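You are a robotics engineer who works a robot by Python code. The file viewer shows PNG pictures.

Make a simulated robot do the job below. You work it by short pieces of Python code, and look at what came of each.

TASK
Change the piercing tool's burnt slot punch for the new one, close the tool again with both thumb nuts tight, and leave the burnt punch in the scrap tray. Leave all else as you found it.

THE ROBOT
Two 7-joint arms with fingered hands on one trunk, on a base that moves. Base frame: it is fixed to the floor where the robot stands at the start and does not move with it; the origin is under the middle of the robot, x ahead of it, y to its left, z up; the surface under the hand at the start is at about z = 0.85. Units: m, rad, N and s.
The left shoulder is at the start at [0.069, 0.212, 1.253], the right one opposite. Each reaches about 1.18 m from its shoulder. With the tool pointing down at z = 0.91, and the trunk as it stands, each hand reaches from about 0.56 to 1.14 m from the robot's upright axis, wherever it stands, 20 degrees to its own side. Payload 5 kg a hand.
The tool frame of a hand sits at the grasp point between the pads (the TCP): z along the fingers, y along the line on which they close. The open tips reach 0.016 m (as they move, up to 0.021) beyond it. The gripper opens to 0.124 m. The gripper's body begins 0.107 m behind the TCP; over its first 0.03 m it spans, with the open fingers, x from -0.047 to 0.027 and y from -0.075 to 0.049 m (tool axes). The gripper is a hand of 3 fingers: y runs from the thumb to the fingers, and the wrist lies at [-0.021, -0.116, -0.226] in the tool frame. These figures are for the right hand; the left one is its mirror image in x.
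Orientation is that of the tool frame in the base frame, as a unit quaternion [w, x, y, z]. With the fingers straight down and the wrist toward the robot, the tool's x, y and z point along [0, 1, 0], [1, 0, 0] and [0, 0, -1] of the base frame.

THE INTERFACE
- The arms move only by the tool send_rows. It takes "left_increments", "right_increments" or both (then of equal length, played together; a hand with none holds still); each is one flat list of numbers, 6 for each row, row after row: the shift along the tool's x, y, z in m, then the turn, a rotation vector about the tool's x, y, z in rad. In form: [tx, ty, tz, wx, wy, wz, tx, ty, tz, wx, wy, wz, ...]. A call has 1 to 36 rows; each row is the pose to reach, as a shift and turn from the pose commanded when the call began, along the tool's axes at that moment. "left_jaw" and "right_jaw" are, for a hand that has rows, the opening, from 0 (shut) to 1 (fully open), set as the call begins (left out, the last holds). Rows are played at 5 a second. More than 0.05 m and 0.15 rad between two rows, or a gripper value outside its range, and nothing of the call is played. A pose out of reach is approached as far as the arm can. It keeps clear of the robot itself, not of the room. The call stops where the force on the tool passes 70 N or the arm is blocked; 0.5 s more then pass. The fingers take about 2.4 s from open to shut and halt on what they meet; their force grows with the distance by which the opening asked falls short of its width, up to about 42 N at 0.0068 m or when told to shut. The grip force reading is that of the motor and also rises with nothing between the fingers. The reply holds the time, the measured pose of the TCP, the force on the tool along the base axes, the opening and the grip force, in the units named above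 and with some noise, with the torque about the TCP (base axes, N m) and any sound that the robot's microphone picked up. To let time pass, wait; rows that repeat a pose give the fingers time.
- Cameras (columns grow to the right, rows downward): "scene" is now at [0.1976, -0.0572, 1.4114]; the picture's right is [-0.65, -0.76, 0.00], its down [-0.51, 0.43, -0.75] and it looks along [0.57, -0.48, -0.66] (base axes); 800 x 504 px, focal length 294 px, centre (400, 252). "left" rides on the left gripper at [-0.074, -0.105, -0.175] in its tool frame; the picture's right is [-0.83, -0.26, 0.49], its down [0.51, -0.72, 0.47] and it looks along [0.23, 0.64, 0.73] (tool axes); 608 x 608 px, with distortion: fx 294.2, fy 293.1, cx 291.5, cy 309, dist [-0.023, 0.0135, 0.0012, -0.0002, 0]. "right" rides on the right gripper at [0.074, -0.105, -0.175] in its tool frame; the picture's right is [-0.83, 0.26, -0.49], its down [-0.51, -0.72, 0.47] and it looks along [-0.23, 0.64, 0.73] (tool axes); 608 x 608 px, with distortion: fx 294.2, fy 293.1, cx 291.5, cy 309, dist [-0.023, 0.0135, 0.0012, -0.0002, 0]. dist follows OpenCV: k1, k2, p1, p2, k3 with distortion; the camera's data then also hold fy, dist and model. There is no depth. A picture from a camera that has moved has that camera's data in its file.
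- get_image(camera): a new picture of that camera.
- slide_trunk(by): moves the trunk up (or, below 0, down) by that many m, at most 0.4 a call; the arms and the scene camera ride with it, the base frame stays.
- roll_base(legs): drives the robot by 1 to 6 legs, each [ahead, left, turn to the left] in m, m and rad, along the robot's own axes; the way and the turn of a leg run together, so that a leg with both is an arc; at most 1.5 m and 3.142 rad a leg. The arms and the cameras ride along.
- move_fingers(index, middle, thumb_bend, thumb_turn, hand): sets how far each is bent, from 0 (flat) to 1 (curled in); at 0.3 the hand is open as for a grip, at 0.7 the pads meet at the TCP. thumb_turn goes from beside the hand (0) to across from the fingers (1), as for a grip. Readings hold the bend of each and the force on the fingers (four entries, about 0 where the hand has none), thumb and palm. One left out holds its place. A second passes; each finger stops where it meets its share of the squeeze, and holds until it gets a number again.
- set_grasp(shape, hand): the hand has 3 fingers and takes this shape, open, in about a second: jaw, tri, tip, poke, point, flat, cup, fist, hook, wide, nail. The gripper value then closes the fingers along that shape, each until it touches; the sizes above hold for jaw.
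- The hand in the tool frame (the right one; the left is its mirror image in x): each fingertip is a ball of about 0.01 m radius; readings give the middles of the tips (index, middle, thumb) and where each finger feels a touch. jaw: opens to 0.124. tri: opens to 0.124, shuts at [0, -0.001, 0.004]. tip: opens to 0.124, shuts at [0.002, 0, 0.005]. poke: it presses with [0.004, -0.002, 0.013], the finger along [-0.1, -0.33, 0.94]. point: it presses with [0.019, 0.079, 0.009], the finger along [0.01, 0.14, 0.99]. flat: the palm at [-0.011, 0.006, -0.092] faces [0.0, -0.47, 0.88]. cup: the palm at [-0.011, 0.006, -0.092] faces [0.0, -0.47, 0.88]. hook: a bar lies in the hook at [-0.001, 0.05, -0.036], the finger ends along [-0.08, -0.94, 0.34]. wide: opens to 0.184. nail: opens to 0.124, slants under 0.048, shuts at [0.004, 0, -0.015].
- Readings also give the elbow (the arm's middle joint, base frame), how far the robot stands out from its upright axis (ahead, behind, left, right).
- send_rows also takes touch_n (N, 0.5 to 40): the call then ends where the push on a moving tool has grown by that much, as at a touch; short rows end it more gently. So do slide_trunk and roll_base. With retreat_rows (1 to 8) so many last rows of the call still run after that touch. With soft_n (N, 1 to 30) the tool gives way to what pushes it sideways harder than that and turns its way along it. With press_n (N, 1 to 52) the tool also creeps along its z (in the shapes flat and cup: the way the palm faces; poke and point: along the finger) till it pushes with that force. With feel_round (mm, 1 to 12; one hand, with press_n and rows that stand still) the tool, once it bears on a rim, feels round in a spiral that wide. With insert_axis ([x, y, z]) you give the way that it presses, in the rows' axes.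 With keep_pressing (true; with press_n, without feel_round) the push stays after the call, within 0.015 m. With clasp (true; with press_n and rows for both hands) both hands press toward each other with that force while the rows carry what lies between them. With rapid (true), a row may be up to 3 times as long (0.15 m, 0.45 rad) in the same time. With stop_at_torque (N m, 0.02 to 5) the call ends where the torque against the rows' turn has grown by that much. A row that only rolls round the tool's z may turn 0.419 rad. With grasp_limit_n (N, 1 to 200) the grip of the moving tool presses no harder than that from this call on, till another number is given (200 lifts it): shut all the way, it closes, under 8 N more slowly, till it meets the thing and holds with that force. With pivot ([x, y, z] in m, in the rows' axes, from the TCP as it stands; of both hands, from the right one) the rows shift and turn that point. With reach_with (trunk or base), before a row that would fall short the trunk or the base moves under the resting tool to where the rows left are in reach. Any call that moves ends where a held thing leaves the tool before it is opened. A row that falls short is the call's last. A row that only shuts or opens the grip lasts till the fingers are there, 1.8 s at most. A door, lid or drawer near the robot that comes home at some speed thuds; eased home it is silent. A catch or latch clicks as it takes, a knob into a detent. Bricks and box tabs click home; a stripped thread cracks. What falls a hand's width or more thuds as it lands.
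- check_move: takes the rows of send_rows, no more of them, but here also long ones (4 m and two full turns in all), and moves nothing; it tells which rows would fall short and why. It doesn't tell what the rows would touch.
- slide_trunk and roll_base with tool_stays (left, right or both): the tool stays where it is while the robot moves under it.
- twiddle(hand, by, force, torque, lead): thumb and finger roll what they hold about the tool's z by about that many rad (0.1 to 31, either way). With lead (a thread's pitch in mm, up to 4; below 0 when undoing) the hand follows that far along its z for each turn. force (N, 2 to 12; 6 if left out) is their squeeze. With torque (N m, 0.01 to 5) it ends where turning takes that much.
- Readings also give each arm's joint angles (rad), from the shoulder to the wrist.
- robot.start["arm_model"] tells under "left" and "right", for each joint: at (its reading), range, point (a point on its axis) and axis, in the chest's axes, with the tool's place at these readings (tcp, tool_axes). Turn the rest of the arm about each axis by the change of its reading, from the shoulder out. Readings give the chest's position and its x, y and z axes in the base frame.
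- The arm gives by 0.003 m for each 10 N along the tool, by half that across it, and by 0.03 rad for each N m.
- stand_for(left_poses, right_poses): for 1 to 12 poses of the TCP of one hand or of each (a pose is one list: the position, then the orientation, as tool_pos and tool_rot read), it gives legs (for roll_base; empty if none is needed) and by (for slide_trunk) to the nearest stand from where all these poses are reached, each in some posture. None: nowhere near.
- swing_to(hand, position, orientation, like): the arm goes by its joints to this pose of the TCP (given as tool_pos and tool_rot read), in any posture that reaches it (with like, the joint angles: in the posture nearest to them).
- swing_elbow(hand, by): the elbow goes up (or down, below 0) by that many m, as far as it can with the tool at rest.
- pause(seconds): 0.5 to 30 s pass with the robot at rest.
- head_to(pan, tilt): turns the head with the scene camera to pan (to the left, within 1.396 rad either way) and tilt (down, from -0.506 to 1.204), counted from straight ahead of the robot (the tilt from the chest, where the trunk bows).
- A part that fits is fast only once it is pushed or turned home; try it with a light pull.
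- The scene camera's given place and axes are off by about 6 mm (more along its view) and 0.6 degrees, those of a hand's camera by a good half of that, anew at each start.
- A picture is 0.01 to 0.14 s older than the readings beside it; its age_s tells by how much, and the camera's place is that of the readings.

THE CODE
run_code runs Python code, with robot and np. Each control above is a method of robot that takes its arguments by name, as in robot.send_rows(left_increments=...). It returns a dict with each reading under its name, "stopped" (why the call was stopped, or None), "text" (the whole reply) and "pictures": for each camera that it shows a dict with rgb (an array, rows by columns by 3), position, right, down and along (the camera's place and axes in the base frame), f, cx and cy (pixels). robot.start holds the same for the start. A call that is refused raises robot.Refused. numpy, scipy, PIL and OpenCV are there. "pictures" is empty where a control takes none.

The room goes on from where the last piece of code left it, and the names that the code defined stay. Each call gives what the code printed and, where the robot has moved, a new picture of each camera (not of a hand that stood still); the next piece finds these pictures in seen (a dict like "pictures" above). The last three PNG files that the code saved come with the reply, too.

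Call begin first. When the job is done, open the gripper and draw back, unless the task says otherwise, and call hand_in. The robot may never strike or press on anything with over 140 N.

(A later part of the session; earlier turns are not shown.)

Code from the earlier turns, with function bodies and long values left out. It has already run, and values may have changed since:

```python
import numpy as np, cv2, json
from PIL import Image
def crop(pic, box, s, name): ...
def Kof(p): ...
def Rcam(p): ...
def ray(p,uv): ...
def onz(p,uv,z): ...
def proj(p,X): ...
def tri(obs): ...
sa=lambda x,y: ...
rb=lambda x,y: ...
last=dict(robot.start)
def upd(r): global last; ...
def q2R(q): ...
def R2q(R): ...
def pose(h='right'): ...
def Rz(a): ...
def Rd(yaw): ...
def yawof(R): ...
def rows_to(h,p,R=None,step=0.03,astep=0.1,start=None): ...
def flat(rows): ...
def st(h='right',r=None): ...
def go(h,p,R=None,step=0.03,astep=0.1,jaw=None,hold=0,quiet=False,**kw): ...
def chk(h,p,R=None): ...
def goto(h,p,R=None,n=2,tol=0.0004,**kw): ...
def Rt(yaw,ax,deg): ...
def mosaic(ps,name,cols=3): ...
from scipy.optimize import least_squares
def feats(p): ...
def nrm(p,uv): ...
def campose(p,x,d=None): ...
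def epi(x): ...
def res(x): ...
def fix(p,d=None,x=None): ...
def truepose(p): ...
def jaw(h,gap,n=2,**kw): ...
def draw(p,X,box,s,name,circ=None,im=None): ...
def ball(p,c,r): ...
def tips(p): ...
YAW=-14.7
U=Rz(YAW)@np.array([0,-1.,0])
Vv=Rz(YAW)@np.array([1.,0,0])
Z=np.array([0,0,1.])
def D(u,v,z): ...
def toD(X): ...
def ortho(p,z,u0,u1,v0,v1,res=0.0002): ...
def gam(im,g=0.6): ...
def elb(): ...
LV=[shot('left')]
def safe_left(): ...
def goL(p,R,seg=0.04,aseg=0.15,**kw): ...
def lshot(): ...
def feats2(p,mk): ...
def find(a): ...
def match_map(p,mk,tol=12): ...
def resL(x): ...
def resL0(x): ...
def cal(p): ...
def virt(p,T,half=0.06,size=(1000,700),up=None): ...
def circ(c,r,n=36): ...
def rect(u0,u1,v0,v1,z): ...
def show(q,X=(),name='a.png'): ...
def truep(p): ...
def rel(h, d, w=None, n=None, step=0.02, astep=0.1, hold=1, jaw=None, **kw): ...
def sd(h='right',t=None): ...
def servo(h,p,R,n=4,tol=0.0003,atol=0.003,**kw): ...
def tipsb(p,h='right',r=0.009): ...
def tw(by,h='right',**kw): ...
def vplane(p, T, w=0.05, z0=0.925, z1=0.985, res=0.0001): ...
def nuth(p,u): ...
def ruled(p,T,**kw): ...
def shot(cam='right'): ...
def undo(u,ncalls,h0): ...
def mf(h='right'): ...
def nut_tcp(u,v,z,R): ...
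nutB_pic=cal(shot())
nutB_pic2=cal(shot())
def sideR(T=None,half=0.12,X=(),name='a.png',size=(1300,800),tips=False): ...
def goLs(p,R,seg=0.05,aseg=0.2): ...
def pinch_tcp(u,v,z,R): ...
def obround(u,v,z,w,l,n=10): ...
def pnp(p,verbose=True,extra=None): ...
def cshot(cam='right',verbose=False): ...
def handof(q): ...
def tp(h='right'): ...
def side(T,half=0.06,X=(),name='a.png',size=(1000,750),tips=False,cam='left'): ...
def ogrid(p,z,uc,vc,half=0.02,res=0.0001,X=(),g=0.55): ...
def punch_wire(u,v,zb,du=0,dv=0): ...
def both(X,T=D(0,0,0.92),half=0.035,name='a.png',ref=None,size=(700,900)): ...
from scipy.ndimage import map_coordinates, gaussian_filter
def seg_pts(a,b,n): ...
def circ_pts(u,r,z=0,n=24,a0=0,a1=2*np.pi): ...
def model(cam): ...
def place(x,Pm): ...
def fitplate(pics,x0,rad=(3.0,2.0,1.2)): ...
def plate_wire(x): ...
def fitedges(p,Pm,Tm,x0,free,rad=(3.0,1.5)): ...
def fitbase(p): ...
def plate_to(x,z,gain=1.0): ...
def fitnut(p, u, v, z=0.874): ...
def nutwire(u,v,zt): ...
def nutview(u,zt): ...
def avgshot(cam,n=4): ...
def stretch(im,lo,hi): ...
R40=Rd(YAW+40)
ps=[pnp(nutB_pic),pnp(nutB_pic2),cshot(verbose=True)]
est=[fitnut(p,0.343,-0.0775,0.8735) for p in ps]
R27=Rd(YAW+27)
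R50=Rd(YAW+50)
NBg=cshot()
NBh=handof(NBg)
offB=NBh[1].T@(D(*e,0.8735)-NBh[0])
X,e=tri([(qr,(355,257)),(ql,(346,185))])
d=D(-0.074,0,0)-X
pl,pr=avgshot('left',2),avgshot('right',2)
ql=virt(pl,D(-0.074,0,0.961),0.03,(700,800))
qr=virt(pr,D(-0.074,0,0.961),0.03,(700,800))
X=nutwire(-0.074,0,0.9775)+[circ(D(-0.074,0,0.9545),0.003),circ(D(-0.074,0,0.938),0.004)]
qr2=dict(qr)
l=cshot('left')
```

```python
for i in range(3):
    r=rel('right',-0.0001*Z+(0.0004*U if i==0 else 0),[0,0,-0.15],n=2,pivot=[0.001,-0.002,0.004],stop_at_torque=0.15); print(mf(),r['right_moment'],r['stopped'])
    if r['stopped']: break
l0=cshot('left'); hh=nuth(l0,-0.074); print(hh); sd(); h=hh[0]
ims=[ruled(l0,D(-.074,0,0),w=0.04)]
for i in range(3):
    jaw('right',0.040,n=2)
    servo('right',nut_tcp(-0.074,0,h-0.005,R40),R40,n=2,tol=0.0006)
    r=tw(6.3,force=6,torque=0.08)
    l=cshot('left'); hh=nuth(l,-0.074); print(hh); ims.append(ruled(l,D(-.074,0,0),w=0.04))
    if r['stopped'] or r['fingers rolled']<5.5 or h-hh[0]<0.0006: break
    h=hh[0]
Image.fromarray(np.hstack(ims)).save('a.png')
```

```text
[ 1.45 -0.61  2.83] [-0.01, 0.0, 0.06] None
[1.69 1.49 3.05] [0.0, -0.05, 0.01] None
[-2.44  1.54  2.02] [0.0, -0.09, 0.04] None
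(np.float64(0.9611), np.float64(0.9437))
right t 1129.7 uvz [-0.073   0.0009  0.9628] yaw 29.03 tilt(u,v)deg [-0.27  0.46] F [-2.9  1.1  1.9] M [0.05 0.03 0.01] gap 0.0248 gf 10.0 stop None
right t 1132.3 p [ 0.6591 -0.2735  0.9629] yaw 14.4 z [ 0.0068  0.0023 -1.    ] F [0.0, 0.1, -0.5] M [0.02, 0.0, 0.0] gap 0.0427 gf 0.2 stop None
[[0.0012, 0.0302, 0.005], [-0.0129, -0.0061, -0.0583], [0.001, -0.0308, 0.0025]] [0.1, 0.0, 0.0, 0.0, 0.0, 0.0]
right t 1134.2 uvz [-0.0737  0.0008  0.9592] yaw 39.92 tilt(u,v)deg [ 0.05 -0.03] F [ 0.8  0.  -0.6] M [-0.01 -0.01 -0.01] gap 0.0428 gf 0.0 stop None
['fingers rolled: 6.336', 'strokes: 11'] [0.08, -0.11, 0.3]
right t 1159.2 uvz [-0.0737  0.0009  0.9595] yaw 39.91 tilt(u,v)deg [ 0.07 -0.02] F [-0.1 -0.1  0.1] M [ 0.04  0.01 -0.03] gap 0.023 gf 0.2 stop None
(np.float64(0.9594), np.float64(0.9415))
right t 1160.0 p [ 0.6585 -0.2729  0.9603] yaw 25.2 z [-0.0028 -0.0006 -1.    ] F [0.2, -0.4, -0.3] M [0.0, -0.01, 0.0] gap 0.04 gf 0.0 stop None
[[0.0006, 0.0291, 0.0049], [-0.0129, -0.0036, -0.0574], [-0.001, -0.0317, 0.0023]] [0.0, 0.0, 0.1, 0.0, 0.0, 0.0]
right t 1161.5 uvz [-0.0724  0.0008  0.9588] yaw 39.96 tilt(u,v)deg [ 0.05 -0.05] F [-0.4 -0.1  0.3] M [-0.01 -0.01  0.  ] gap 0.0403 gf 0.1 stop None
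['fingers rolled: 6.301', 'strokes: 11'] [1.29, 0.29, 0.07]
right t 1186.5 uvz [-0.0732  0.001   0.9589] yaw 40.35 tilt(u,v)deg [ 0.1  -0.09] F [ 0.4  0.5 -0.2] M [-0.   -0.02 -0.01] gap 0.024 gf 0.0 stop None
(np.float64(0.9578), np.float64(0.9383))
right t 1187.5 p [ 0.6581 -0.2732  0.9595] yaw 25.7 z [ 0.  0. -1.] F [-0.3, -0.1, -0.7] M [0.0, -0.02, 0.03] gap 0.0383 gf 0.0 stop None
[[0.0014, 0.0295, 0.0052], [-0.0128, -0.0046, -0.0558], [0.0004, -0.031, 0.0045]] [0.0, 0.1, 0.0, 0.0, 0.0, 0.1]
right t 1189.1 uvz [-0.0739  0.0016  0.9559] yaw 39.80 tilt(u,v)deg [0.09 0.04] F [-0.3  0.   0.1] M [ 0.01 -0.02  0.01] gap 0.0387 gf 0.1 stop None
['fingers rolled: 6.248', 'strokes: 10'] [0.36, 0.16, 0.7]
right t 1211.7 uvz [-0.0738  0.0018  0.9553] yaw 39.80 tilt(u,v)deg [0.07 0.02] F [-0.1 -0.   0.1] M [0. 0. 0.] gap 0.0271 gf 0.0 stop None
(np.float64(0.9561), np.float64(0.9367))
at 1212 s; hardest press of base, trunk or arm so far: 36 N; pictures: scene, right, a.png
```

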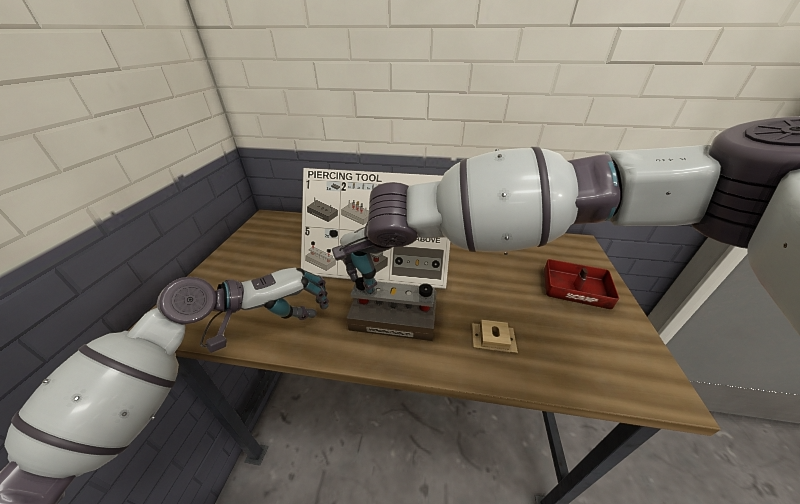

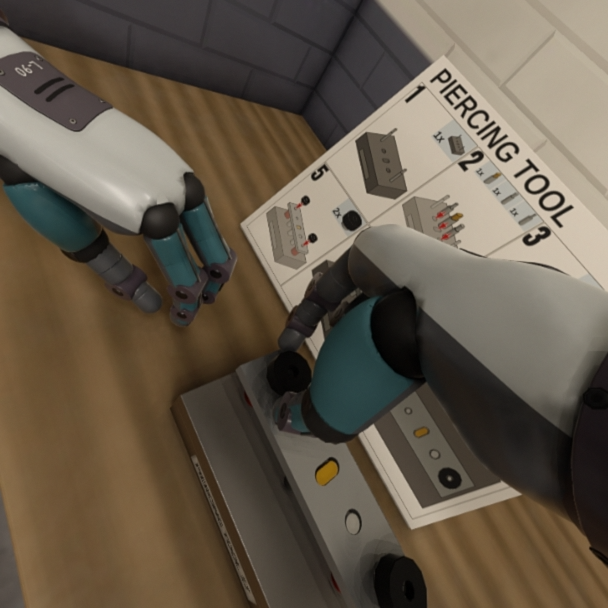

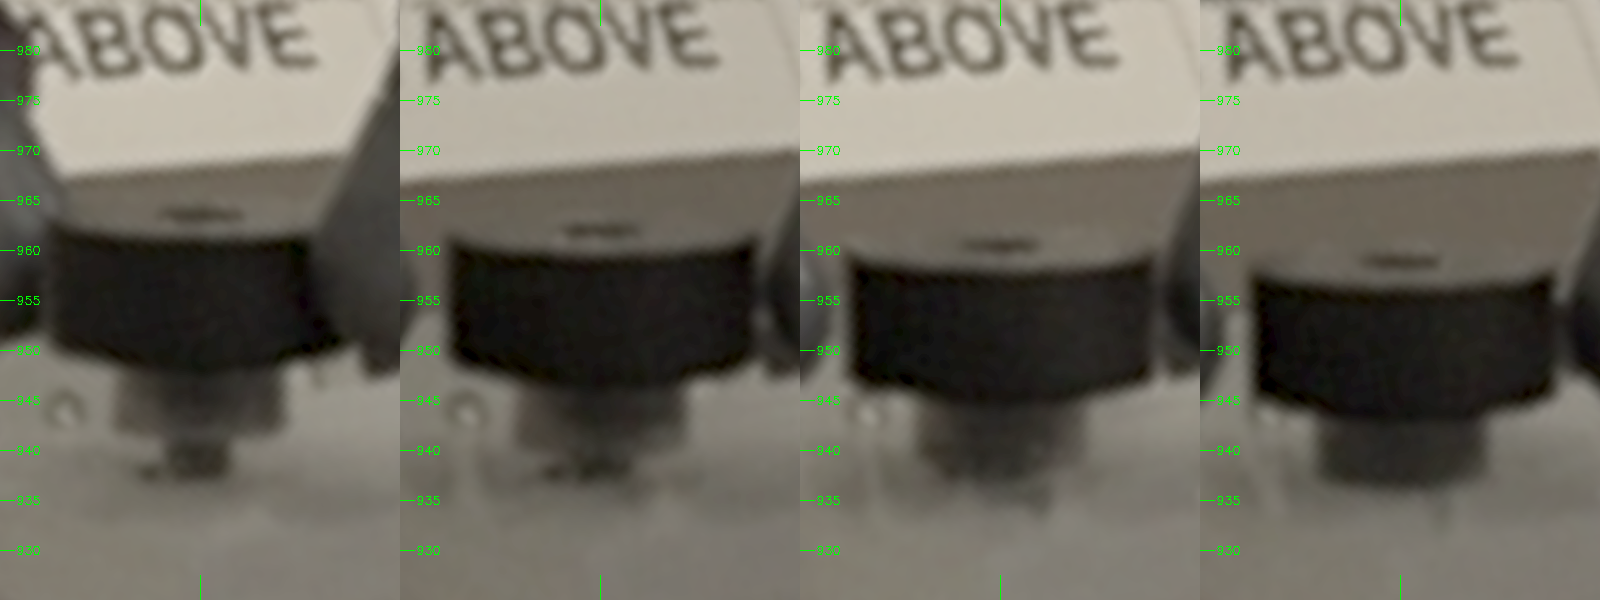

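```python
def mz(n=3):
    ms=[];fs=[]
    for i in range(n):
        r=upd(robot.pause(seconds=0.5)); ms.append(r['right_moment'][2]); fs.append(r['right_mean force'])
    f=np.mean(fs,0); return float(np.mean(ms)),np.round([f@U,f@Vv,f[2]],1)
def tighten(u,yaw0,nsteps,lim=0.35,grip=25,da=0.08):
    Ra=Rd(YAW+yaw0)
    jaw('right',0.040,n=2)
    servo('right',nut_tcp(u,0,0.9522,Ra),Ra,n=3,tol=0.0005)
    jaw('right',0,n=4,grasp_limit_n=grip); print('start',mz())
    for i in range(nsteps):
        r=rel('right',[0,0,0],[0,0,-da],n=2,pivot=[0.001,-0.001,0.004],stop_at_torque=0.3)
        m,f=mz(2); print(i,'yaw %.1f'%(yawof(pose()[1])-YAW),'Mz %.3f'%m,f,r['right_finger_gap'],r['right_fingertips'][0][0],r['right_fingertips'][2][0],r['stopped'],[l for l in r['text'].split('\n') if 'sound' in l or 'heard' in l])
        if m>lim or r['stopped']: break
    return m
m=tighten(-0.074,65,9)
l=cshot('left'); print(nuth(l,-0.074)); Image.fromarray(ruled(l,D(-.074,0,0),z0=0.93,z1=1.0,w=0.08)).save('a.png')
```

```text
right t 1212.8 p [ 0.6589 -0.2725  0.9563] yaw 25.2 z [ 0.0006 -0.0028 -1.    ] F [-0.8, -0.3, -0.6] M [-0.01, 0.01, 0.03] gap 0.0371 gf 0.0 stop None
[[0.0008, 0.0295, 0.0053], [-0.0132, -0.004, -0.0571], [0.0001, -0.0313, 0.0041]] [0.1, 0.1, 0.0, 0.1, 0.0, 0.1]
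right t 1215.9 uvz [-0.0748  0.001   0.9561] yaw 64.86 tilt(u,v)deg [-0.19 -0.14] F [ 0.2 -0.7 -0.2] M [ 0.    0.03 -0.02] gap 0.0371 gf 0.1 stop None
right t 1218.0 p [ 0.6579 -0.2728  0.956 ] yaw 50.3 z [-0.0012  0.0026 -1.    ] F [-0.9, -0.7, -1.0] M [0.01, 0.02, 0.03] gap 0.0227 gf 17.4 stop None
[[0.0024, 0.0208, 0.0045], [-0.0134, -0.0039, -0.0694], [0.0001, -0.0231, 0.0038]] [15.6, 0.0, 0.0, 0.0, 16.6, 0.0]
start (0.03333333333333333, array([ 0.9, -0.8,  0.1]))
0 yaw 59.9 Mz 0.000 [ 3.   0.2 -0. ] 0.0227 0.0024 0.0008 None []
1 yaw 55.7 Mz 0.050 [ 1.2 -1.7 -0.2] 0.0219 0.0039 0.0008 None []
2 yaw 51.1 Mz 0.065 [ 0.4 -0.2 -1.6] 0.0219 0.0039 0.0008 None []
3 yaw 46.7 Mz 0.060 [ 3.4  0.4 -0. ] 0.0219 0.0039 0.0008 None []
4 yaw 42.0 Mz 0.070 [2.2 1.6 0. ] 0.0219 0.0039 0.0008 None []
5 yaw 37.3 Mz 0.095 [0.5 1.9 0.2] 0.0218 0.0039 0.0023 None []
6 yaw 33.0 Mz 0.120 [0.6 2.4 0.2] 0.0218 0.0039 0.001 None []
7 yaw 28.5 Mz 0.110 [-2.8  2.2 -0.1] 0.0219 0.0039 0.0029 None []
8 yaw 28.3 Mz 0.100 [-3.4  1.9  0.1] 0.0219 0.0039 0.0029 None []
(np.float64(0.9558), np.float64(0.9363))
at 1236 s; hardest press of base, trunk or arm so far: 36 N; pictures: scene, right, a.png
```

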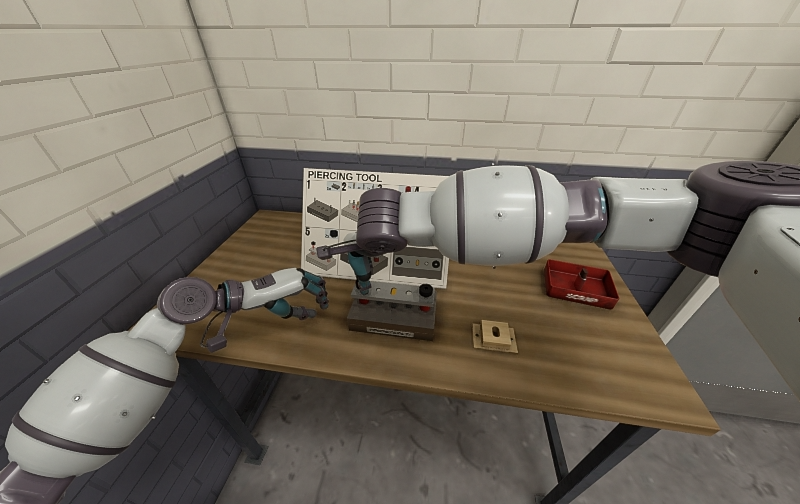

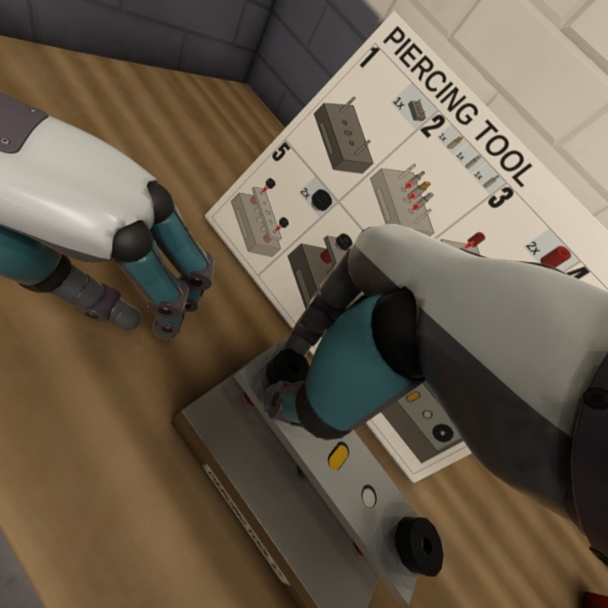

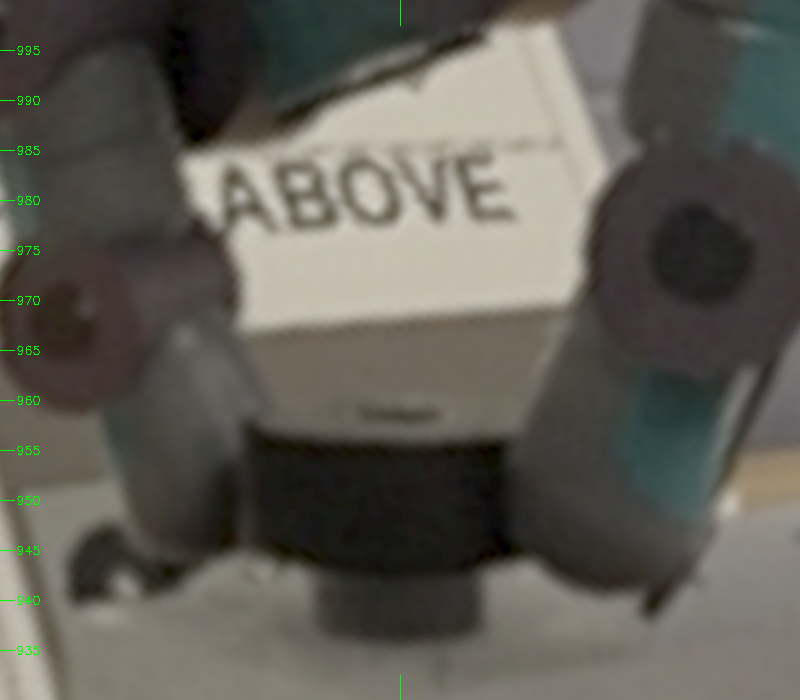

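```python
m=tighten(-0.074,72,9,lim=0.33)
l=cshot('left'); print(nuth(l,-0.074)); Image.fromarray(ruled(l,D(-.074,0,0),z0=0.93,z1=1.0,w=0.08)).save('a.png'); elb()
```

```text
right t 1239.0 p [ 0.6584 -0.2746  0.9558] yaw 13.6 z [ 0.0037  0.0047 -1.    ] F [-0.1, -0.6, 1.2] M [0.01, -0.02, -0.02] gap 0.0405 gf 0.0 stop None
[[0.0017, 0.0303, 0.0051], [-0.0128, -0.0044, -0.0579], [0.0, -0.0309, 0.0049]] [0.0, 0.1, 0.0, 0.0, 0.1, 0.1]
right t 1242.8 uvz [-0.0741  0.0005  0.9574] yaw 71.94 tilt(u,v)deg [0.37 0.04] F [-0.1  0.5  0.8] M [0.01 0.   0.  ] gap 0.0403 gf 0.1 stop None
right t 1244.7 p [ 0.6581 -0.2731  0.9576] yaw 57.2 z [ 0.0002 -0.0063 -1.    ] F [0.8, -0.6, -0.2] M [0.03, -0.02, -0.04] gap 0.0248 gf 25.3 stop None
[[0.0023, 0.0209, 0.0055], [-0.0129, -0.0043, -0.0688], [0.0, -0.022, 0.0028]] [22.6, 0.0, 0.0, 0.1, 22.8, 0.0]
start (-0.0033333333333333335, array([0.6, 1.4, 0.3]))
0 yaw 67.6 Mz 0.115 [0.2 1.  0.2] 0.0241 0.0032 -0.0015 None []
1 yaw 63.0 Mz 0.150 [1.1 2.2 2.2] 0.0241 0.0032 -0.0009 None []
2 yaw 58.3 Mz 0.170 [0.9 3.8 1.1] 0.0239 0.0032 -0.0009 None []
3 yaw 53.9 Mz 0.185 [0.8 5.4 0.9] 0.0238 0.0032 -0.0009 None []
4 yaw 49.4 Mz 0.225 [2.7 2.4 1.4] 0.0234 0.0044 0.0016 None []
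5 yaw 44.8 Mz 0.210 [1.8 2.9 0.5] 0.0234 0.0044 0.0016 None []
6 yaw 40.3 Mz 0.240 [0.7 3.5 1.7] 0.0234 0.0044 0.0012 None []
7 yaw 35.8 Mz 0.255 [1.  3.  0.6] 0.0224 0.0039 0.0026 None []
8 yaw 31.5 Mz 0.265 [-0.9  2.7  0.5] 0.0224 0.0039 0.0013 None []
(np.float64(0.9558), np.float64(0.9364))
elbows (u,v,z): L [-0.4178 -0.5989  0.9229] R [ 0.4444 -0.1216  1.2448] qL [0.834, 0.693, -0.387, 1.831, 1.468, -0.894, -0.684] qR [-1.15, 2.557, 1.436, 1.895, 0.901, -1.141, 1.192]
at 1263 s; hardest press of base, trunk or arm so far: 36 N; pictures: scene, right, a.png
```

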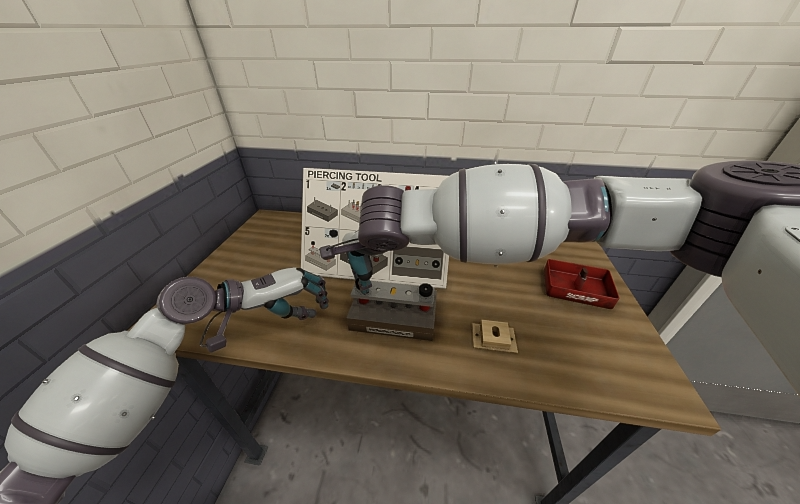

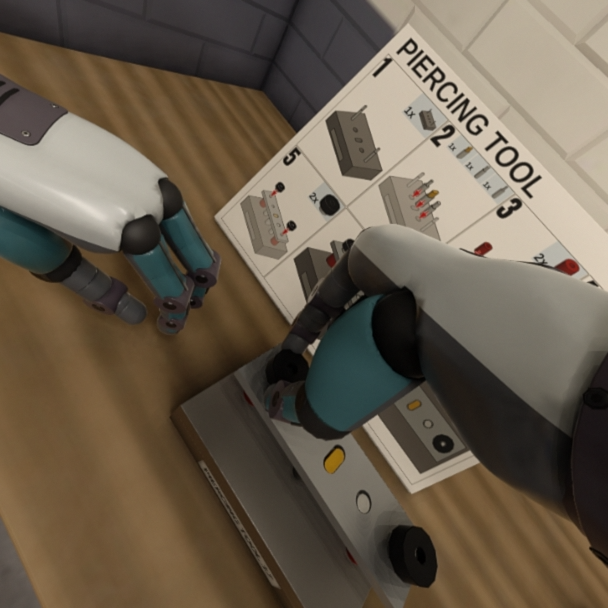

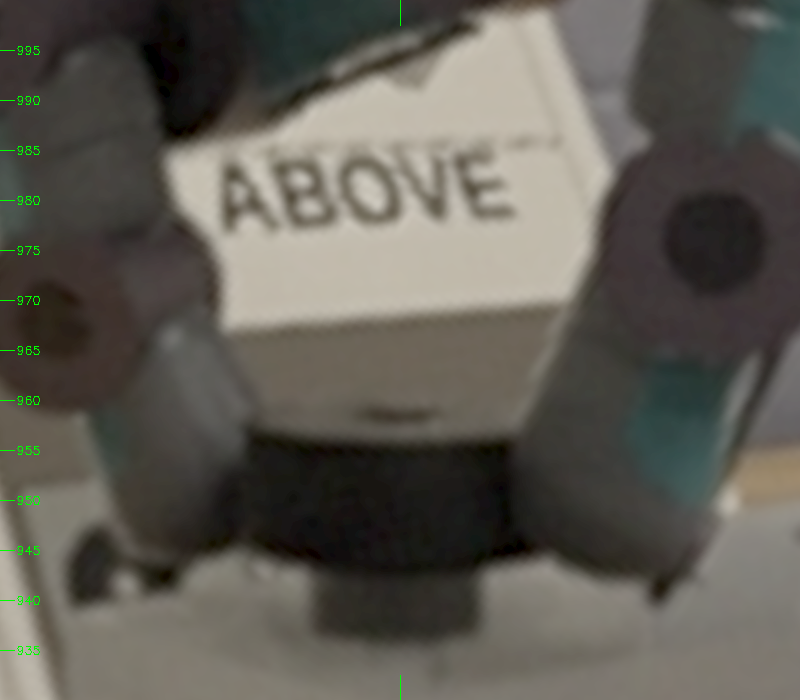

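```python
r=rel('right',[0,0,0],[0,0,0.06],n=1,pivot=[0.001,-0.001,0.004]); print(mz(1))
jaw('right',0.044,n=3)
rel('right',0.045*Z,step=0.012)
go('right',D(0.074,0,1.0),Rd(YAW+70),quiet=True); elb()
servo('right',nut_tcp(0.074,0,0.972,Rd(YAW+70)),Rd(YAW+70),n=1,tol=0.001)
m=tighten(0.074,70,14,lim=0.28)
l=cshot('left'); print(nuth(l,0.074)); Image.fromarray(ruled(l,D(.074,0,0),z0=0.93,z1=1.0,w=0.08)).save('a.png'); elb()
```

```text
(0.28, array([ 0.7,  3.3, -0.1]))
right t 1265.7 p [ 0.6567 -0.2733  0.9578] yaw 19.4 z [ 0.0033 -0.0023 -1.    ] F [-0.1, 0.5, -0.5] M [-0.01, 0.0, -0.03] gap 0.0431 gf 0.1 stop None
[[0.0011, 0.0321, 0.005], [-0.0128, -0.0055, -0.0573], [0.0002, -0.0324, 0.0033]] [0.0, 0.0, 0.0, 0.1, 0.1, 0.1]
elbows (u,v,z): L [-0.4228 -0.5986  0.9225] R [ 0.581  -0.1912  1.3286] qL [0.833, 0.693, -0.389, 1.829, 1.468, -0.892, -0.686] qR [-0.873, 2.248, 1.164, 1.923, 1.639, -0.681, 0.021]
right t 1270.9 uvz [0.0747 0.001  0.9801] yaw 69.81 tilt(u,v)deg [ 0.1  -0.05] F [-1.   1.4  2.5] M [-0.12 -0.07  0.05] gap 0.0431 gf 0.0 stop None
right t 1272.5 p [ 0.6212 -0.4159  0.9802] yaw 55.0 z [-0.0019  0.0006 -1.    ] F [0.1, 0.7, 0.6] M [-0.02, 0.08, 0.0] gap 0.0382 gf 0.0 stop None
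[[0.001, 0.0293, 0.0048], [-0.0122, -0.0055, -0.0559], [-0.002, -0.031, 0.004]] [0.0, 0.0, 0.0, 0.1, 0.1, 0.0]
right t 1275.0 uvz [0.0734 0.0008 0.9571] yaw 69.80 tilt(u,v)deg [0.1  0.13] F [ 0.1  0.8 -1. ] M [ 0.02 -0.03  0.04] gap 0.0388 gf 0.1 stop None
right t 1277.0 p [ 0.6213 -0.4155  0.9582] yaw 54.9 z [ 0.0038 -0.0012 -1.    ] F [0.4, 0.0, -0.6] M [-0.02, -0.04, 0.01] gap 0.0259 gf 25.1 stop None
[[0.0035, 0.0202, 0.0047], [-0.0129, -0.0058, -0.0669], [-0.0013, -0.0225, 0.0026]] [21.9, 0.1, 0.0, 0.0, 22.1, 0.0]
start (0.02, array([0.5, 0. , 0.1]))
0 yaw 65.4 Mz 0.045 [ 0.5 -1.6  0.1] 0.0251 0.002 0.0003 None []
1 yaw 60.9 Mz 0.055 [ 2.3 -1.1  0. ] 0.0252 0.002 0.0003 None []
2 yaw 56.3 Mz 0.065 [ 0.2 -0.4  2.3] 0.0252 0.002 0.0003 None []
3 yaw 52.0 Mz 0.080 [ 0.5 -0.4  3.1] 0.0254 0.002 -0.001 None []
4 yaw 47.0 Mz 0.095 [-0.7  0.8  3.4] 0.0251 0.002 -0.001 None []
5 yaw 42.6 Mz 0.015 [1.9 1.4 3.4] 0.025 0.0048 -0.001 None []
6 yaw 38.0 Mz 0.110 [ 2.8 -0.4  2.6] 0.0249 0.0031 -0.001 None []
7 yaw 33.9 Mz 0.095 [ 0.3 -0.7  0.1] 0.0251 0.0017 -0.0004 None []
8 yaw 28.9 Mz 0.100 [ 0.1 -3.1  2.1] 0.025 0.0017 0.0008 None []
9 yaw 24.2 Mz 0.140 [-0.4 -2.8  0.5] 0.0248 0.0017 -0.0005 None []
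10 yaw 20.0 Mz 0.145 [-1.2 -0.8  0.1] 0.0248 0.0017 -0.0005 None []
11 yaw 15.3 Mz 0.165 [-0.2 -0.3  0. ] 0.0249 0.0022 0.0002 None []
12 yaw 10.8 Mz 0.180 [-1.   0.4  2.4] 0.0248 0.0022 0.0002 None []
13 yaw 6.3 Mz 0.210 [-2.9 -0.2 -0. ] 0.0248 0.0022 -0.001 None []
(np.float64(0.9567), np.float64(0.9374))
elbows (u,v,z): L [-0.4165 -0.6     0.9289] R [ 0.522  -0.1582  1.3293] qL [0.82, 0.688, -0.391, 1.819, 1.471, -0.888, -0.7] qR [-0.923, 2.389, 1.117, 2.08, 0.862, -1.222, 1.684]
at 1303 s; hardest press of base, trunk or arm so far: 36 N; pictures: scene, right, a.png
```

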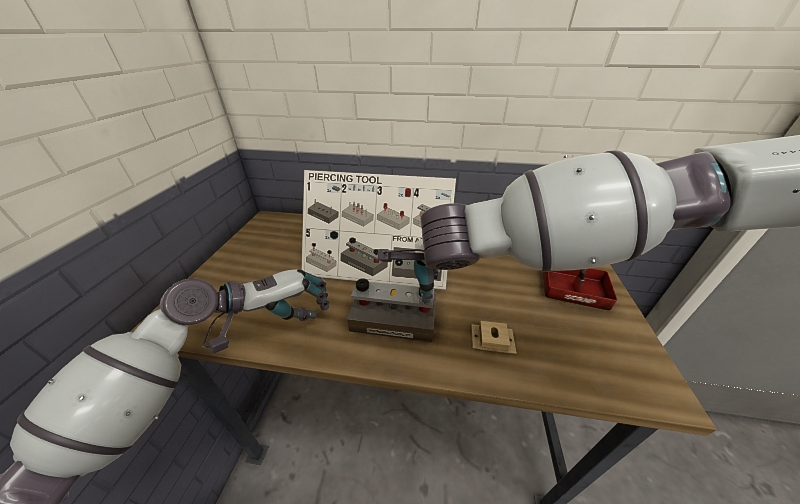

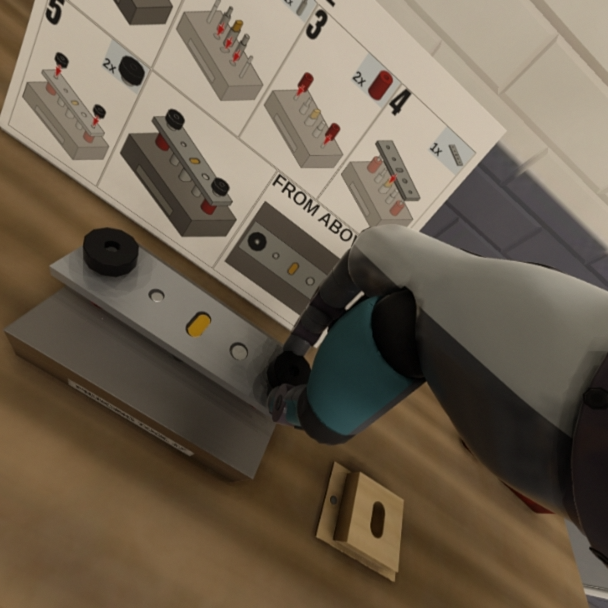

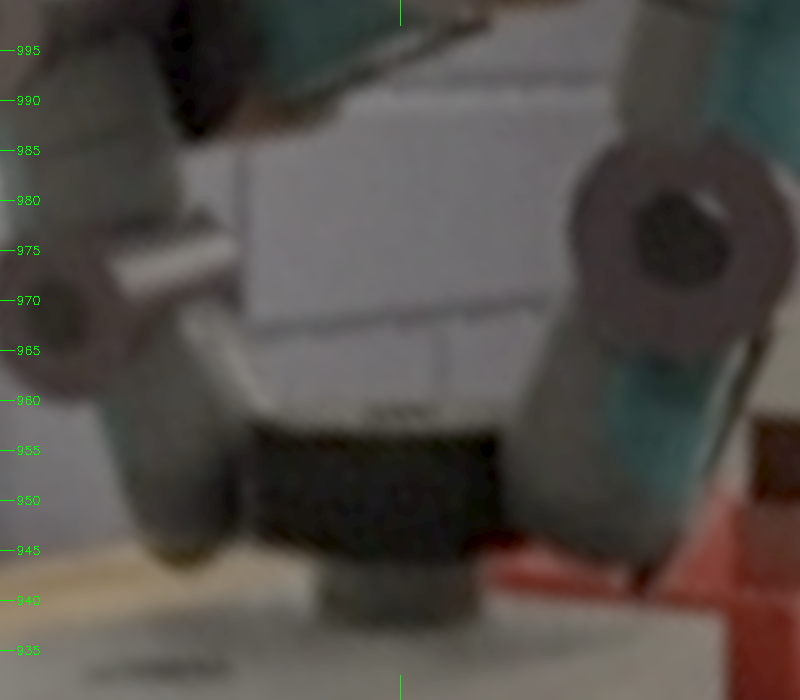

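```python
m=tighten(0.074,45,8,lim=0.27)
r=rel('right',[0,0,0],[0,0,0.05],n=1,pivot=[0.001,-0.001,0.004])
jaw('right',0.044,n=3)
rel('right',0.05*Z,step=0.012)
go('right',D(0.30,-0.05,1.05),Rd(YAW+10),hold=2,quiet=True); upd(robot.pause(seconds=0.5))
lnow=avgshot('left',4); lstart=pnp(cal(LV[-1]),False)
def edgez(p,u,z0,z1,sw=0.005):
    im,ss,zs=vplane(p,D(u,0,0),z0=z0,z1=z1,res=0.00005); g=im.astype(float).mean(2)[:,abs(ss)<sw].mean(1)
    d=abs(np.gradient(gaussian_filter(g,3))); k=d.argmax(); w=d*(d>0.5*d[k])*(abs(zs-zs[k])<0.002); return round(float((w*zs).sum()/w.sum())*1e3,2)
for u in (-0.074,0.074):
    for n,p in (('start',lstart),('now',lnow)):
        print(u,n,'head top',edgez(p,u,0.953,0.959),'collar foot',edgez(p,u,0.933,0.9395),'sleeve foot',edgez(p,u,0.886,0.897))
Image.fromarray(np.vstack([np.hstack([ruled(p,D(u,0,0),z0=0.885,z1=0.965,w=0.05,res=0.00014) for u in (-0.074,0.074) for p in (lstart,lnow)])])).save('a.png')
```

```text
right t 1305.1 p [ 0.6206 -0.4174  0.9558] yaw -8.8 z [ 0.0054 -0.0033 -1.    ] F [0.3, -0.1, 0.4] M [-0.01, 0.0, 0.0] gap 0.0395 gf 0.1 stop None
[[0.0001, 0.0299, 0.0057], [-0.0133, -0.0046, -0.0582], [0.0001, -0.0313, 0.0036]] [0.1, 0.1, 0.0, 0.0, 0.0, 0.0]
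right t 1308.7 uvz [ 0.0735 -0.0003  0.9568] yaw 44.99 tilt(u,v)deg [ 0.23 -0.32] F [-0.6 -0.7  0.8] M [ 0.01  0.   -0.02] gap 0.0395 gf 0.1 stop None
right t 1310.7 p [ 0.6206 -0.4166  0.9567] yaw 30.3 z [-0.0055 -0.0015 -1.    ] F [-0.7, -1.3, -0.1] M [0.01, -0.03, -0.01] gap 0.0251 gf 25.3 stop None
[[0.0031, 0.0204, 0.0052], [-0.0117, -0.0051, -0.0696], [-0.0005, -0.0231, 0.003]] [20.1, 0.0, 0.0, 0.1, 22.8, 0.1]
start (-0.003333333333333334, array([ 2.1, -0.3, -0. ]))
0 yaw 40.5 Mz 0.075 [ 2.2 -0.4 -0.2] 0.0251 0.0036 -0.0005 None []
1 yaw 36.1 Mz 0.120 [-2.4 -2.8 -0. ] 0.0249 0.0032 0.0029 None []
2 yaw 31.5 Mz 0.155 [-3.2 -5.3  0.1] 0.0246 0.0032 0.0019 None []
3 yaw 27.5 Mz 0.195 [-3.8 -5.  -0.2] 0.0244 0.0032 0.0009 None []
4 yaw 22.8 Mz 0.190 [-3.8 -4.5  0.1] 0.0242 0.0032 0.0028 None []
5 yaw 17.6 Mz 0.210 [-7.7 -2.8  0.2] 0.0237 0.0014 0.0037 None []
6 yaw 13.2 Mz 0.145 [-10.8  -2.8   0.1] 0.0238 0.0014 0.0009 None []
7 yaw 8.7 Mz 0.190 [-9.1 -3.6  0.4] 0.0222 0.0044 -0.0001 None []
right t 1330.4 p [ 0.6189 -0.4094  0.9565] yaw -2.1 z [ 0.0015  0.007  -1.    ] F [0.3, 0.2, 0.1] M [-0.03, -0.03, 0.02] gap 0.044 gf 0.1 stop None
[[-0.0004, 0.0323, 0.0053], [-0.0131, -0.0031, -0.0573], [-0.0003, -0.0334, 0.0049]] [0.1, 0.1, 0.0, 0.0, 0.1, 0.0]
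-0.074 start head top 956.66 collar foot 936.02 sleeve foot 891.27
-0.074 now head top 956.49 collar foot 935.85 sleeve foot 890.9
0.074 start head top 956.91 collar foot 936.76 sleeve foot 892.74
0.074 now head top 956.74 collar foot 936.63 sleeve foot 892.62
at 1335 s; hardest press of base, trunk or arm so far: 36 N; pictures: scene, right, a.png
```

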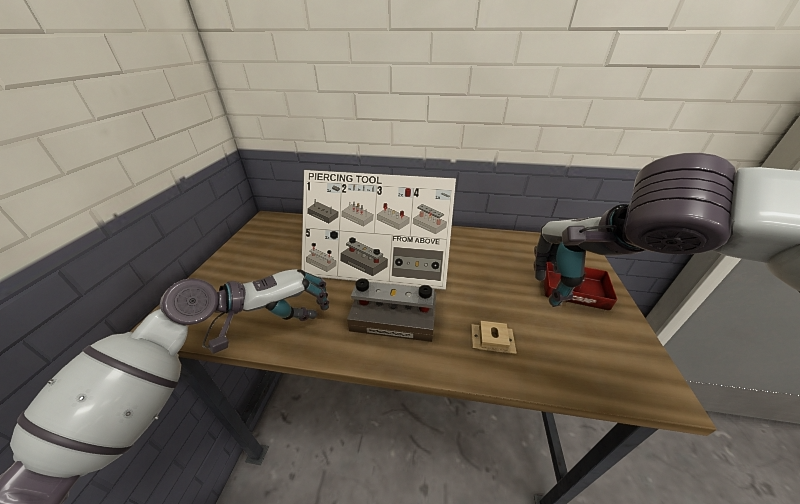

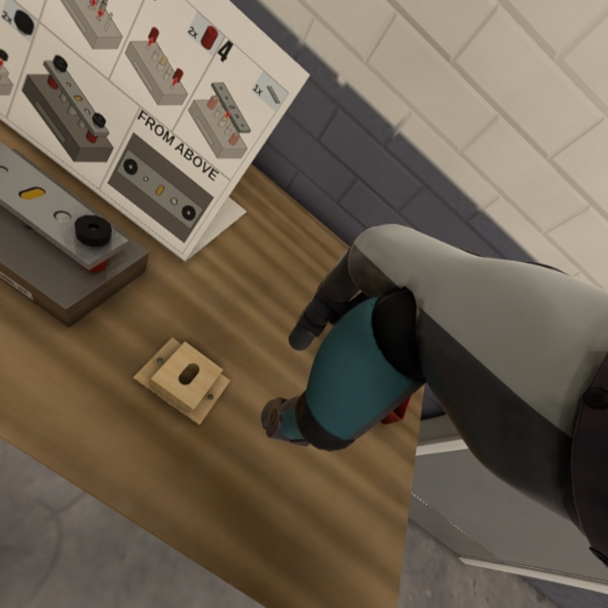

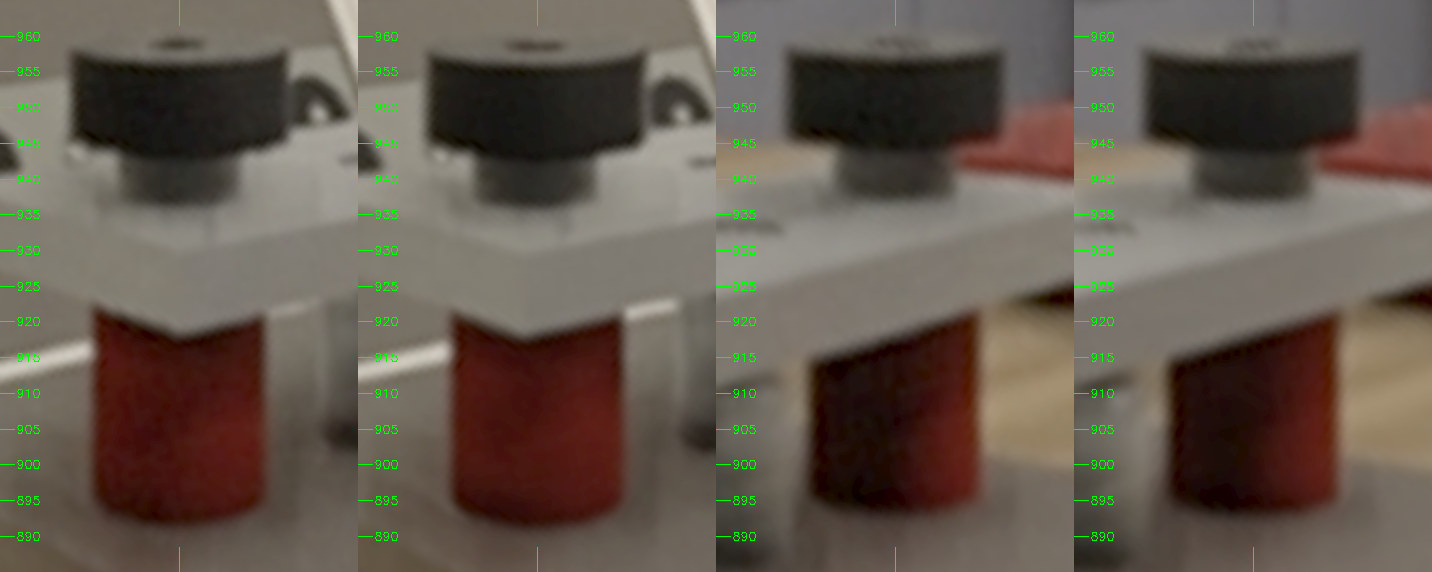

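```python
def phase(p,u,zt=0.9588):
    im=np.log(gaussian_filter(p['rgb'].astype(float).mean(2),0.5)+8)
    a=toD(p['position'])[:2]-np.array([u,0]); a0=np.arctan2(a[1],a[0])+np.pi
    th=np.linspace(a0-1.55,a0+1.55,120); rs=np.arange(0.013,0.0175,0.00005)
    Pp=np.array([[D(u+r*np.cos(t),r*np.sin(t),zt) for r in rs] for t in th]); uv=proj(p,Pp.reshape(-1,3)).reshape(len(th),len(rs),2)
    v=map_coordinates(im,[uv[...,1],uv[...,0]],order=3); g=np.gradient(gaussian_filter(v,(0,2)),axis=1); w=np.clip(g-0.5*g.max(1,keepdims=True),0,None); r=(w*rs).sum(1)/(w.sum(1)+1e-12)
    A=np.c_[np.ones_like(th),np.cos(th),np.sin(th),np.cos(2*th),np.sin(2*th),np.cos(12*th),np.sin(12*th)]
    s=least_squares(lambda c:A@c-r*1e3,np.r_[15,np.zeros(6)],loss='soft_l1',f_scale=0.1); c=s.x
    return round(float(np.degrees(np.arctan2(c[6],c[5]))/12%30),1),round(float(np.hypot(c[5],c[6])),2)
RV=Rd(YAW+20)
def lookphase():
    go('right',D(0.13,0.03,1.0),RV,hold=2,quiet=True); upd(robot.pause(seconds=0.5)); p=avgshot('right',3)
    print('corner angle mod 30: left',phase(p,-0.074),'right',phase(p,0.074)); return p
pa=lookphase()
Image.fromarray(np.hstack([ogrid(pa,0.9588,u,0,0.025,g=0.45) for u in (-0.074,0.074)])).save('a.png')
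```

```text
corner angle mod 30: left (20.6, 0.22) right (10.6, 0.21)
at 1337 s; hardest press of base, trunk or arm so far: 36 N; pictures: scene, right, a.png
```

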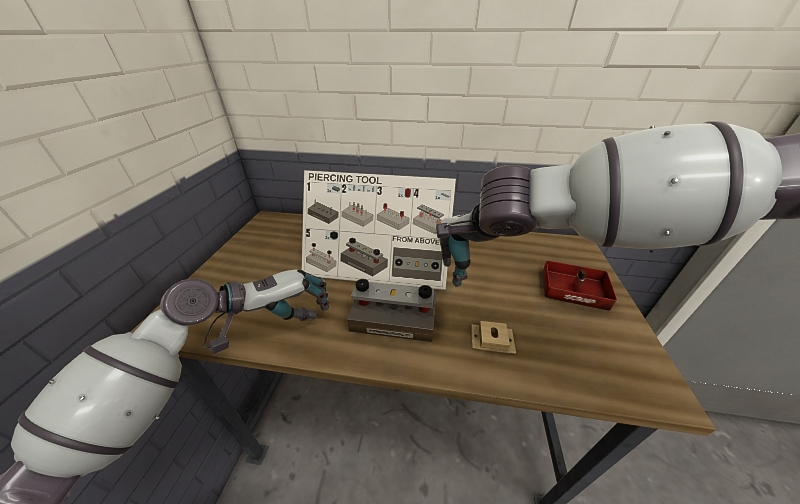

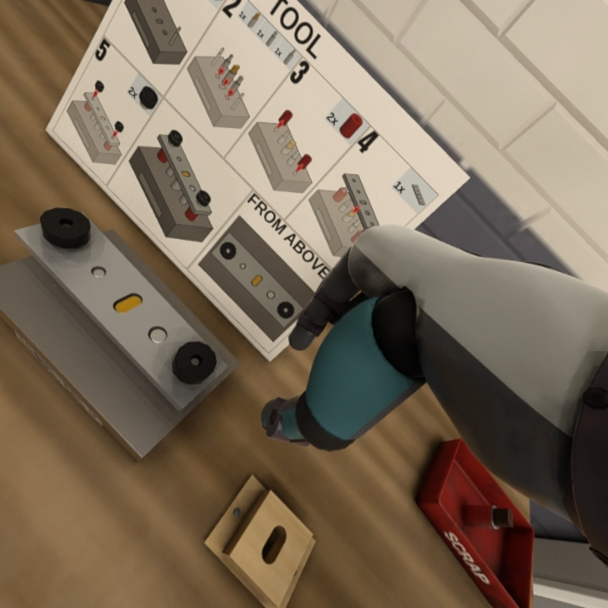

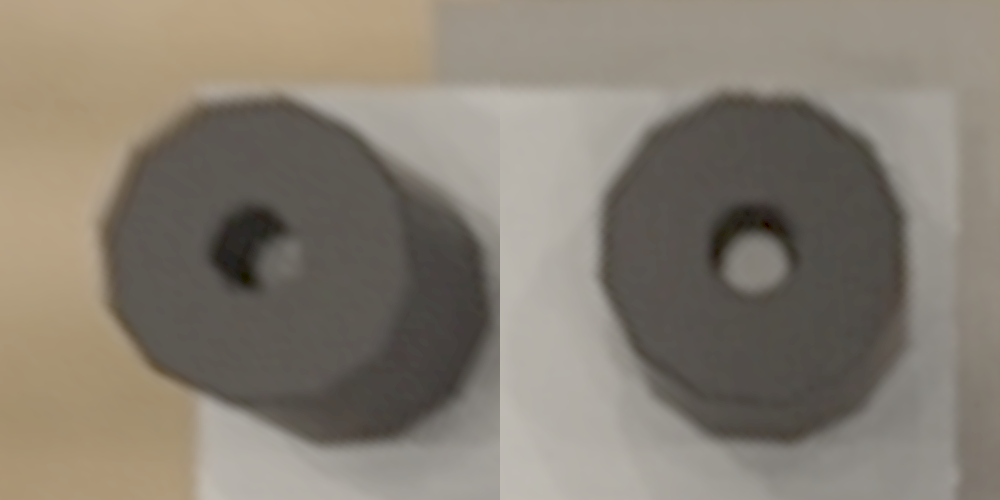

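```python
def tighten2(u,yaw0,nsteps,lim=0.3,grip=28,da=0.06):
    Ra=Rd(YAW+yaw0)
    go('right',D(u,0,0.995),Ra,quiet=True)
    servo('right',nut_tcp(u,0,0.968,Ra),Ra,n=1,tol=0.0006)
    servo('right',nut_tcp(u,0,0.9518,Ra),Ra,n=3,tol=0.0005)
    jaw('right',0,n=5,grasp_limit_n=grip); print('start',mz())
    for i in range(nsteps):
        r=rel('right',[0,0,0],[0,0,-da],n=1,pivot=[0.001,-0.001,0.004])
        m,f=mz(3); print(i,'yaw %.1f'%(yawof(pose()[1])-YAW),'Mz %.3f'%m,f,r['right_finger_gap'],r['stopped'],[l for l in r['text'].split('\n') if 'sound' in l or 'heard' in l])
        if m>lim or r['stopped'] or np.hypot(f[0],f[1])>8: break
    sd()
    jaw('right',0.044,n=3); rel('right',0.045*Z,step=0.012)
tighten2(0.074,52.7,7)
pb=lookphase()
```

```text
right t 1339.8 uvz [0.0754 0.0012 0.9724] yaw 52.66 tilt(u,v)deg [-0.48 -0.15] F [ 0.3 -0.4 -0.3] M [0.03 0.04 0.01] gap 0.044 gf 0.1 stop None
right t 1342.1 uvz [0.0731 0.0005 0.9562] yaw 52.59 tilt(u,v)deg [ 0.01 -0.04] F [-0.4  0.3  0.3] M [-0.04  0.01  0.02] gap 0.044 gf 0.0 stop None
right t 1344.3 p [ 0.6196 -0.4158  0.955 ] yaw 37.8 z [-0.0009 -0.0018 -1.    ] F [-1.4, -0.9, -0.1] M [-0.01, -0.02, -0.07] gap 0.0232 gf 27.7 stop None
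[[0.0022, 0.0204, 0.005], [-0.013, -0.0037, -0.0691], [0.0005, -0.0221, 0.0043]] [26.4, 0.0, 0.1, 0.0, 28.0, 0.0]
start (-0.08333333333333333, array([ 1.9, -0.9,  0.1]))
0 yaw 49.7 Mz -0.020 [ 2.4 -0.9  0.1] 0.0229 None []
1 yaw 46.3 Mz 0.153 [ 0.9 -2.3 -0.1] 0.0222 None []
2 yaw 43.3 Mz 0.253 [ 0.8 -2.6 -2.4] 0.0211 None []
3 yaw 39.6 Mz 0.293 [ 3.2 -2.3 -2.6] 0.0215 None []
4 yaw 35.8 Mz 0.167 [ 4.4 -1.8  0.2] 0.0226 None []
5 yaw 32.4 Mz 0.123 [ 2.2 -3.3 -0.8] 0.0229 None []
6 yaw 29.2 Mz 0.183 [ 1.  -3.4 -1.1] 0.0229 None []
right t 1362.1 uvz [0.073  0.0008 0.9586] yaw 29.12 tilt(u,v)deg [-0.23 -0.03] F [ 2.3 -3.3 -0.4] M [0.02 0.04 0.15] gap 0.0229 gf 28.4 stop None
right t 1364.5 p [ 0.6216 -0.4149  0.9578] yaw 14.1 z [-0.0047  0.0037 -1.    ] F [0.8, -0.5, 1.0] M [-0.01, 0.02, -0.02] gap 0.0443 gf 0.0 stop None
[[0.0004, 0.032, 0.0049], [-0.013, -0.0052, -0.0572], [0.0003, -0.0327, 0.0036]] [0.1, 0.0, 0.0, 0.0, 0.1, 0.0]
corner angle mod 30: left (19.4, 0.21) right (2.4, 0.19)
at 1368 s; hardest press of base, trunk or arm so far: 36 N; pictures: scene
```

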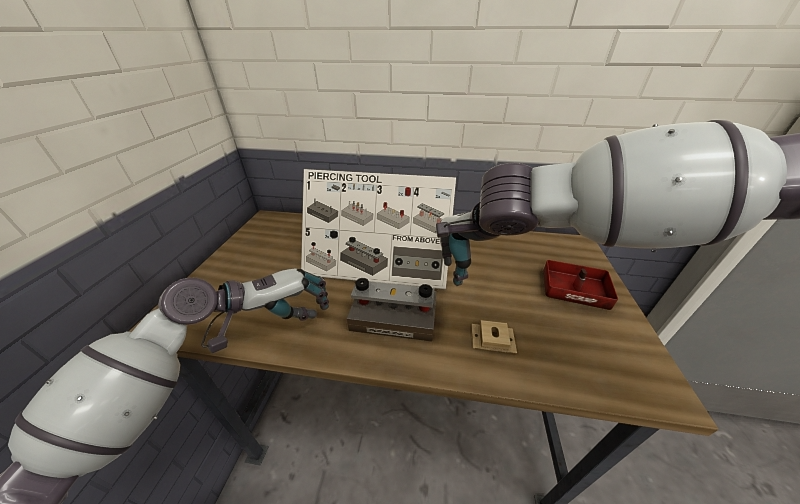

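```python
print([k for k in last.keys() if not k.startswith(('left_','right_'))])
tighten2(-0.074,62.0,5,lim=0.26)
pc_=lookphase()
```

```text
['stopped', 'text', 'time_s', 'trunk travel left (down, up)', 'robot x, y, heading', 'stands out', 'chest position', 'chest axes', 'head pan, tilt', 'pictures', 'arm_model', "right joints allow a turn about the tool's z of", 'taken', "left joints allow a turn about the tool's z of", 'the left forearm leant on something, up to 38 N', 'stops so far', 'stopped in row 3 (left hand)', 'the left forearm leant on something, up to 54 N', 'hardest press of base, trunk or arm so far', 'fingers rolled', 'strokes', 'stopped in row 4 (right hand)', 'stopped in row 5 (right hand)', 'stopped in row 17 (right hand)', 'right hand out of reach, approached as far as the arm can', 'stopped in row 14 (right hand)']
right t 1371.8 uvz [-0.0758 -0.0015  0.9726] yaw 61.89 tilt(u,v)deg [ 0.19 -0.07] F [ 0.5 -0.2  0.1] M [0.01 0.   0.02] gap 0.0443 gf 0.0 stop None
right t 1375.2 uvz [-0.0742  0.0004  0.9563] yaw 61.85 tilt(u,v)deg [-0.26  0.21] F [-0.3 -0.3  0.8] M [-0.01  0.02  0.02] gap 0.0442 gf 0.1 stop None
right t 1377.5 p [ 0.6562 -0.2715  0.9567] yaw 47.3 z [ 0.004   0.0049 -1.    ] F [-3.9, 3.5, 0.0] M [0.02, 0.01, 0.01] gap 0.0247 gf 28.3 stop None
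[[0.0036, 0.0195, 0.0053], [-0.0115, -0.0034, -0.0715], [-0.0005, -0.0215, 0.0033]] [25.0, 0.0, 0.0, 0.0, 23.4, 0.0]
start (0.04, array([-2. , -4.4,  0.1]))
0 yaw 58.9 Mz 0.170 [-3.4 -5.8  0.1] 0.0244 None []
1 yaw 55.5 Mz 0.213 [-4.9 -6.2 -0.1] 0.0244 None []
2 yaw 52.0 Mz 0.260 [-6.3 -6.3  0.1] 0.024 None []
right t 1385.4 uvz [-0.0758 -0.0019  0.9557] yaw 52.10 tilt(u,v)deg [-0.23  0.01] F [-5.9 -6.9  0.4] M [-0.03  0.02  0.27] gap 0.0231 gf 27.9 stop None
right t 1388.5 p [ 0.6552 -0.271   0.9568] yaw 38.3 z [ 0.0008  0.0063 -1.    ] F [-1.1, 0.4, 0.4] M [-0.04, 0.01, 0.01] gap 0.0462 gf 0.1 stop None
[[0.0005, 0.0318, 0.0047], [-0.0125, -0.0042, -0.0565], [-0.0001, -0.0327, 0.0032]] [0.0, 0.0, 0.0, 0.0, 0.1, 0.0]
corner angle mod 30: left (19.3, 0.2) right (2.0, 0.19)
at 1393 s; hardest press of base, trunk or arm so far: 36 N; pictures: scene
```

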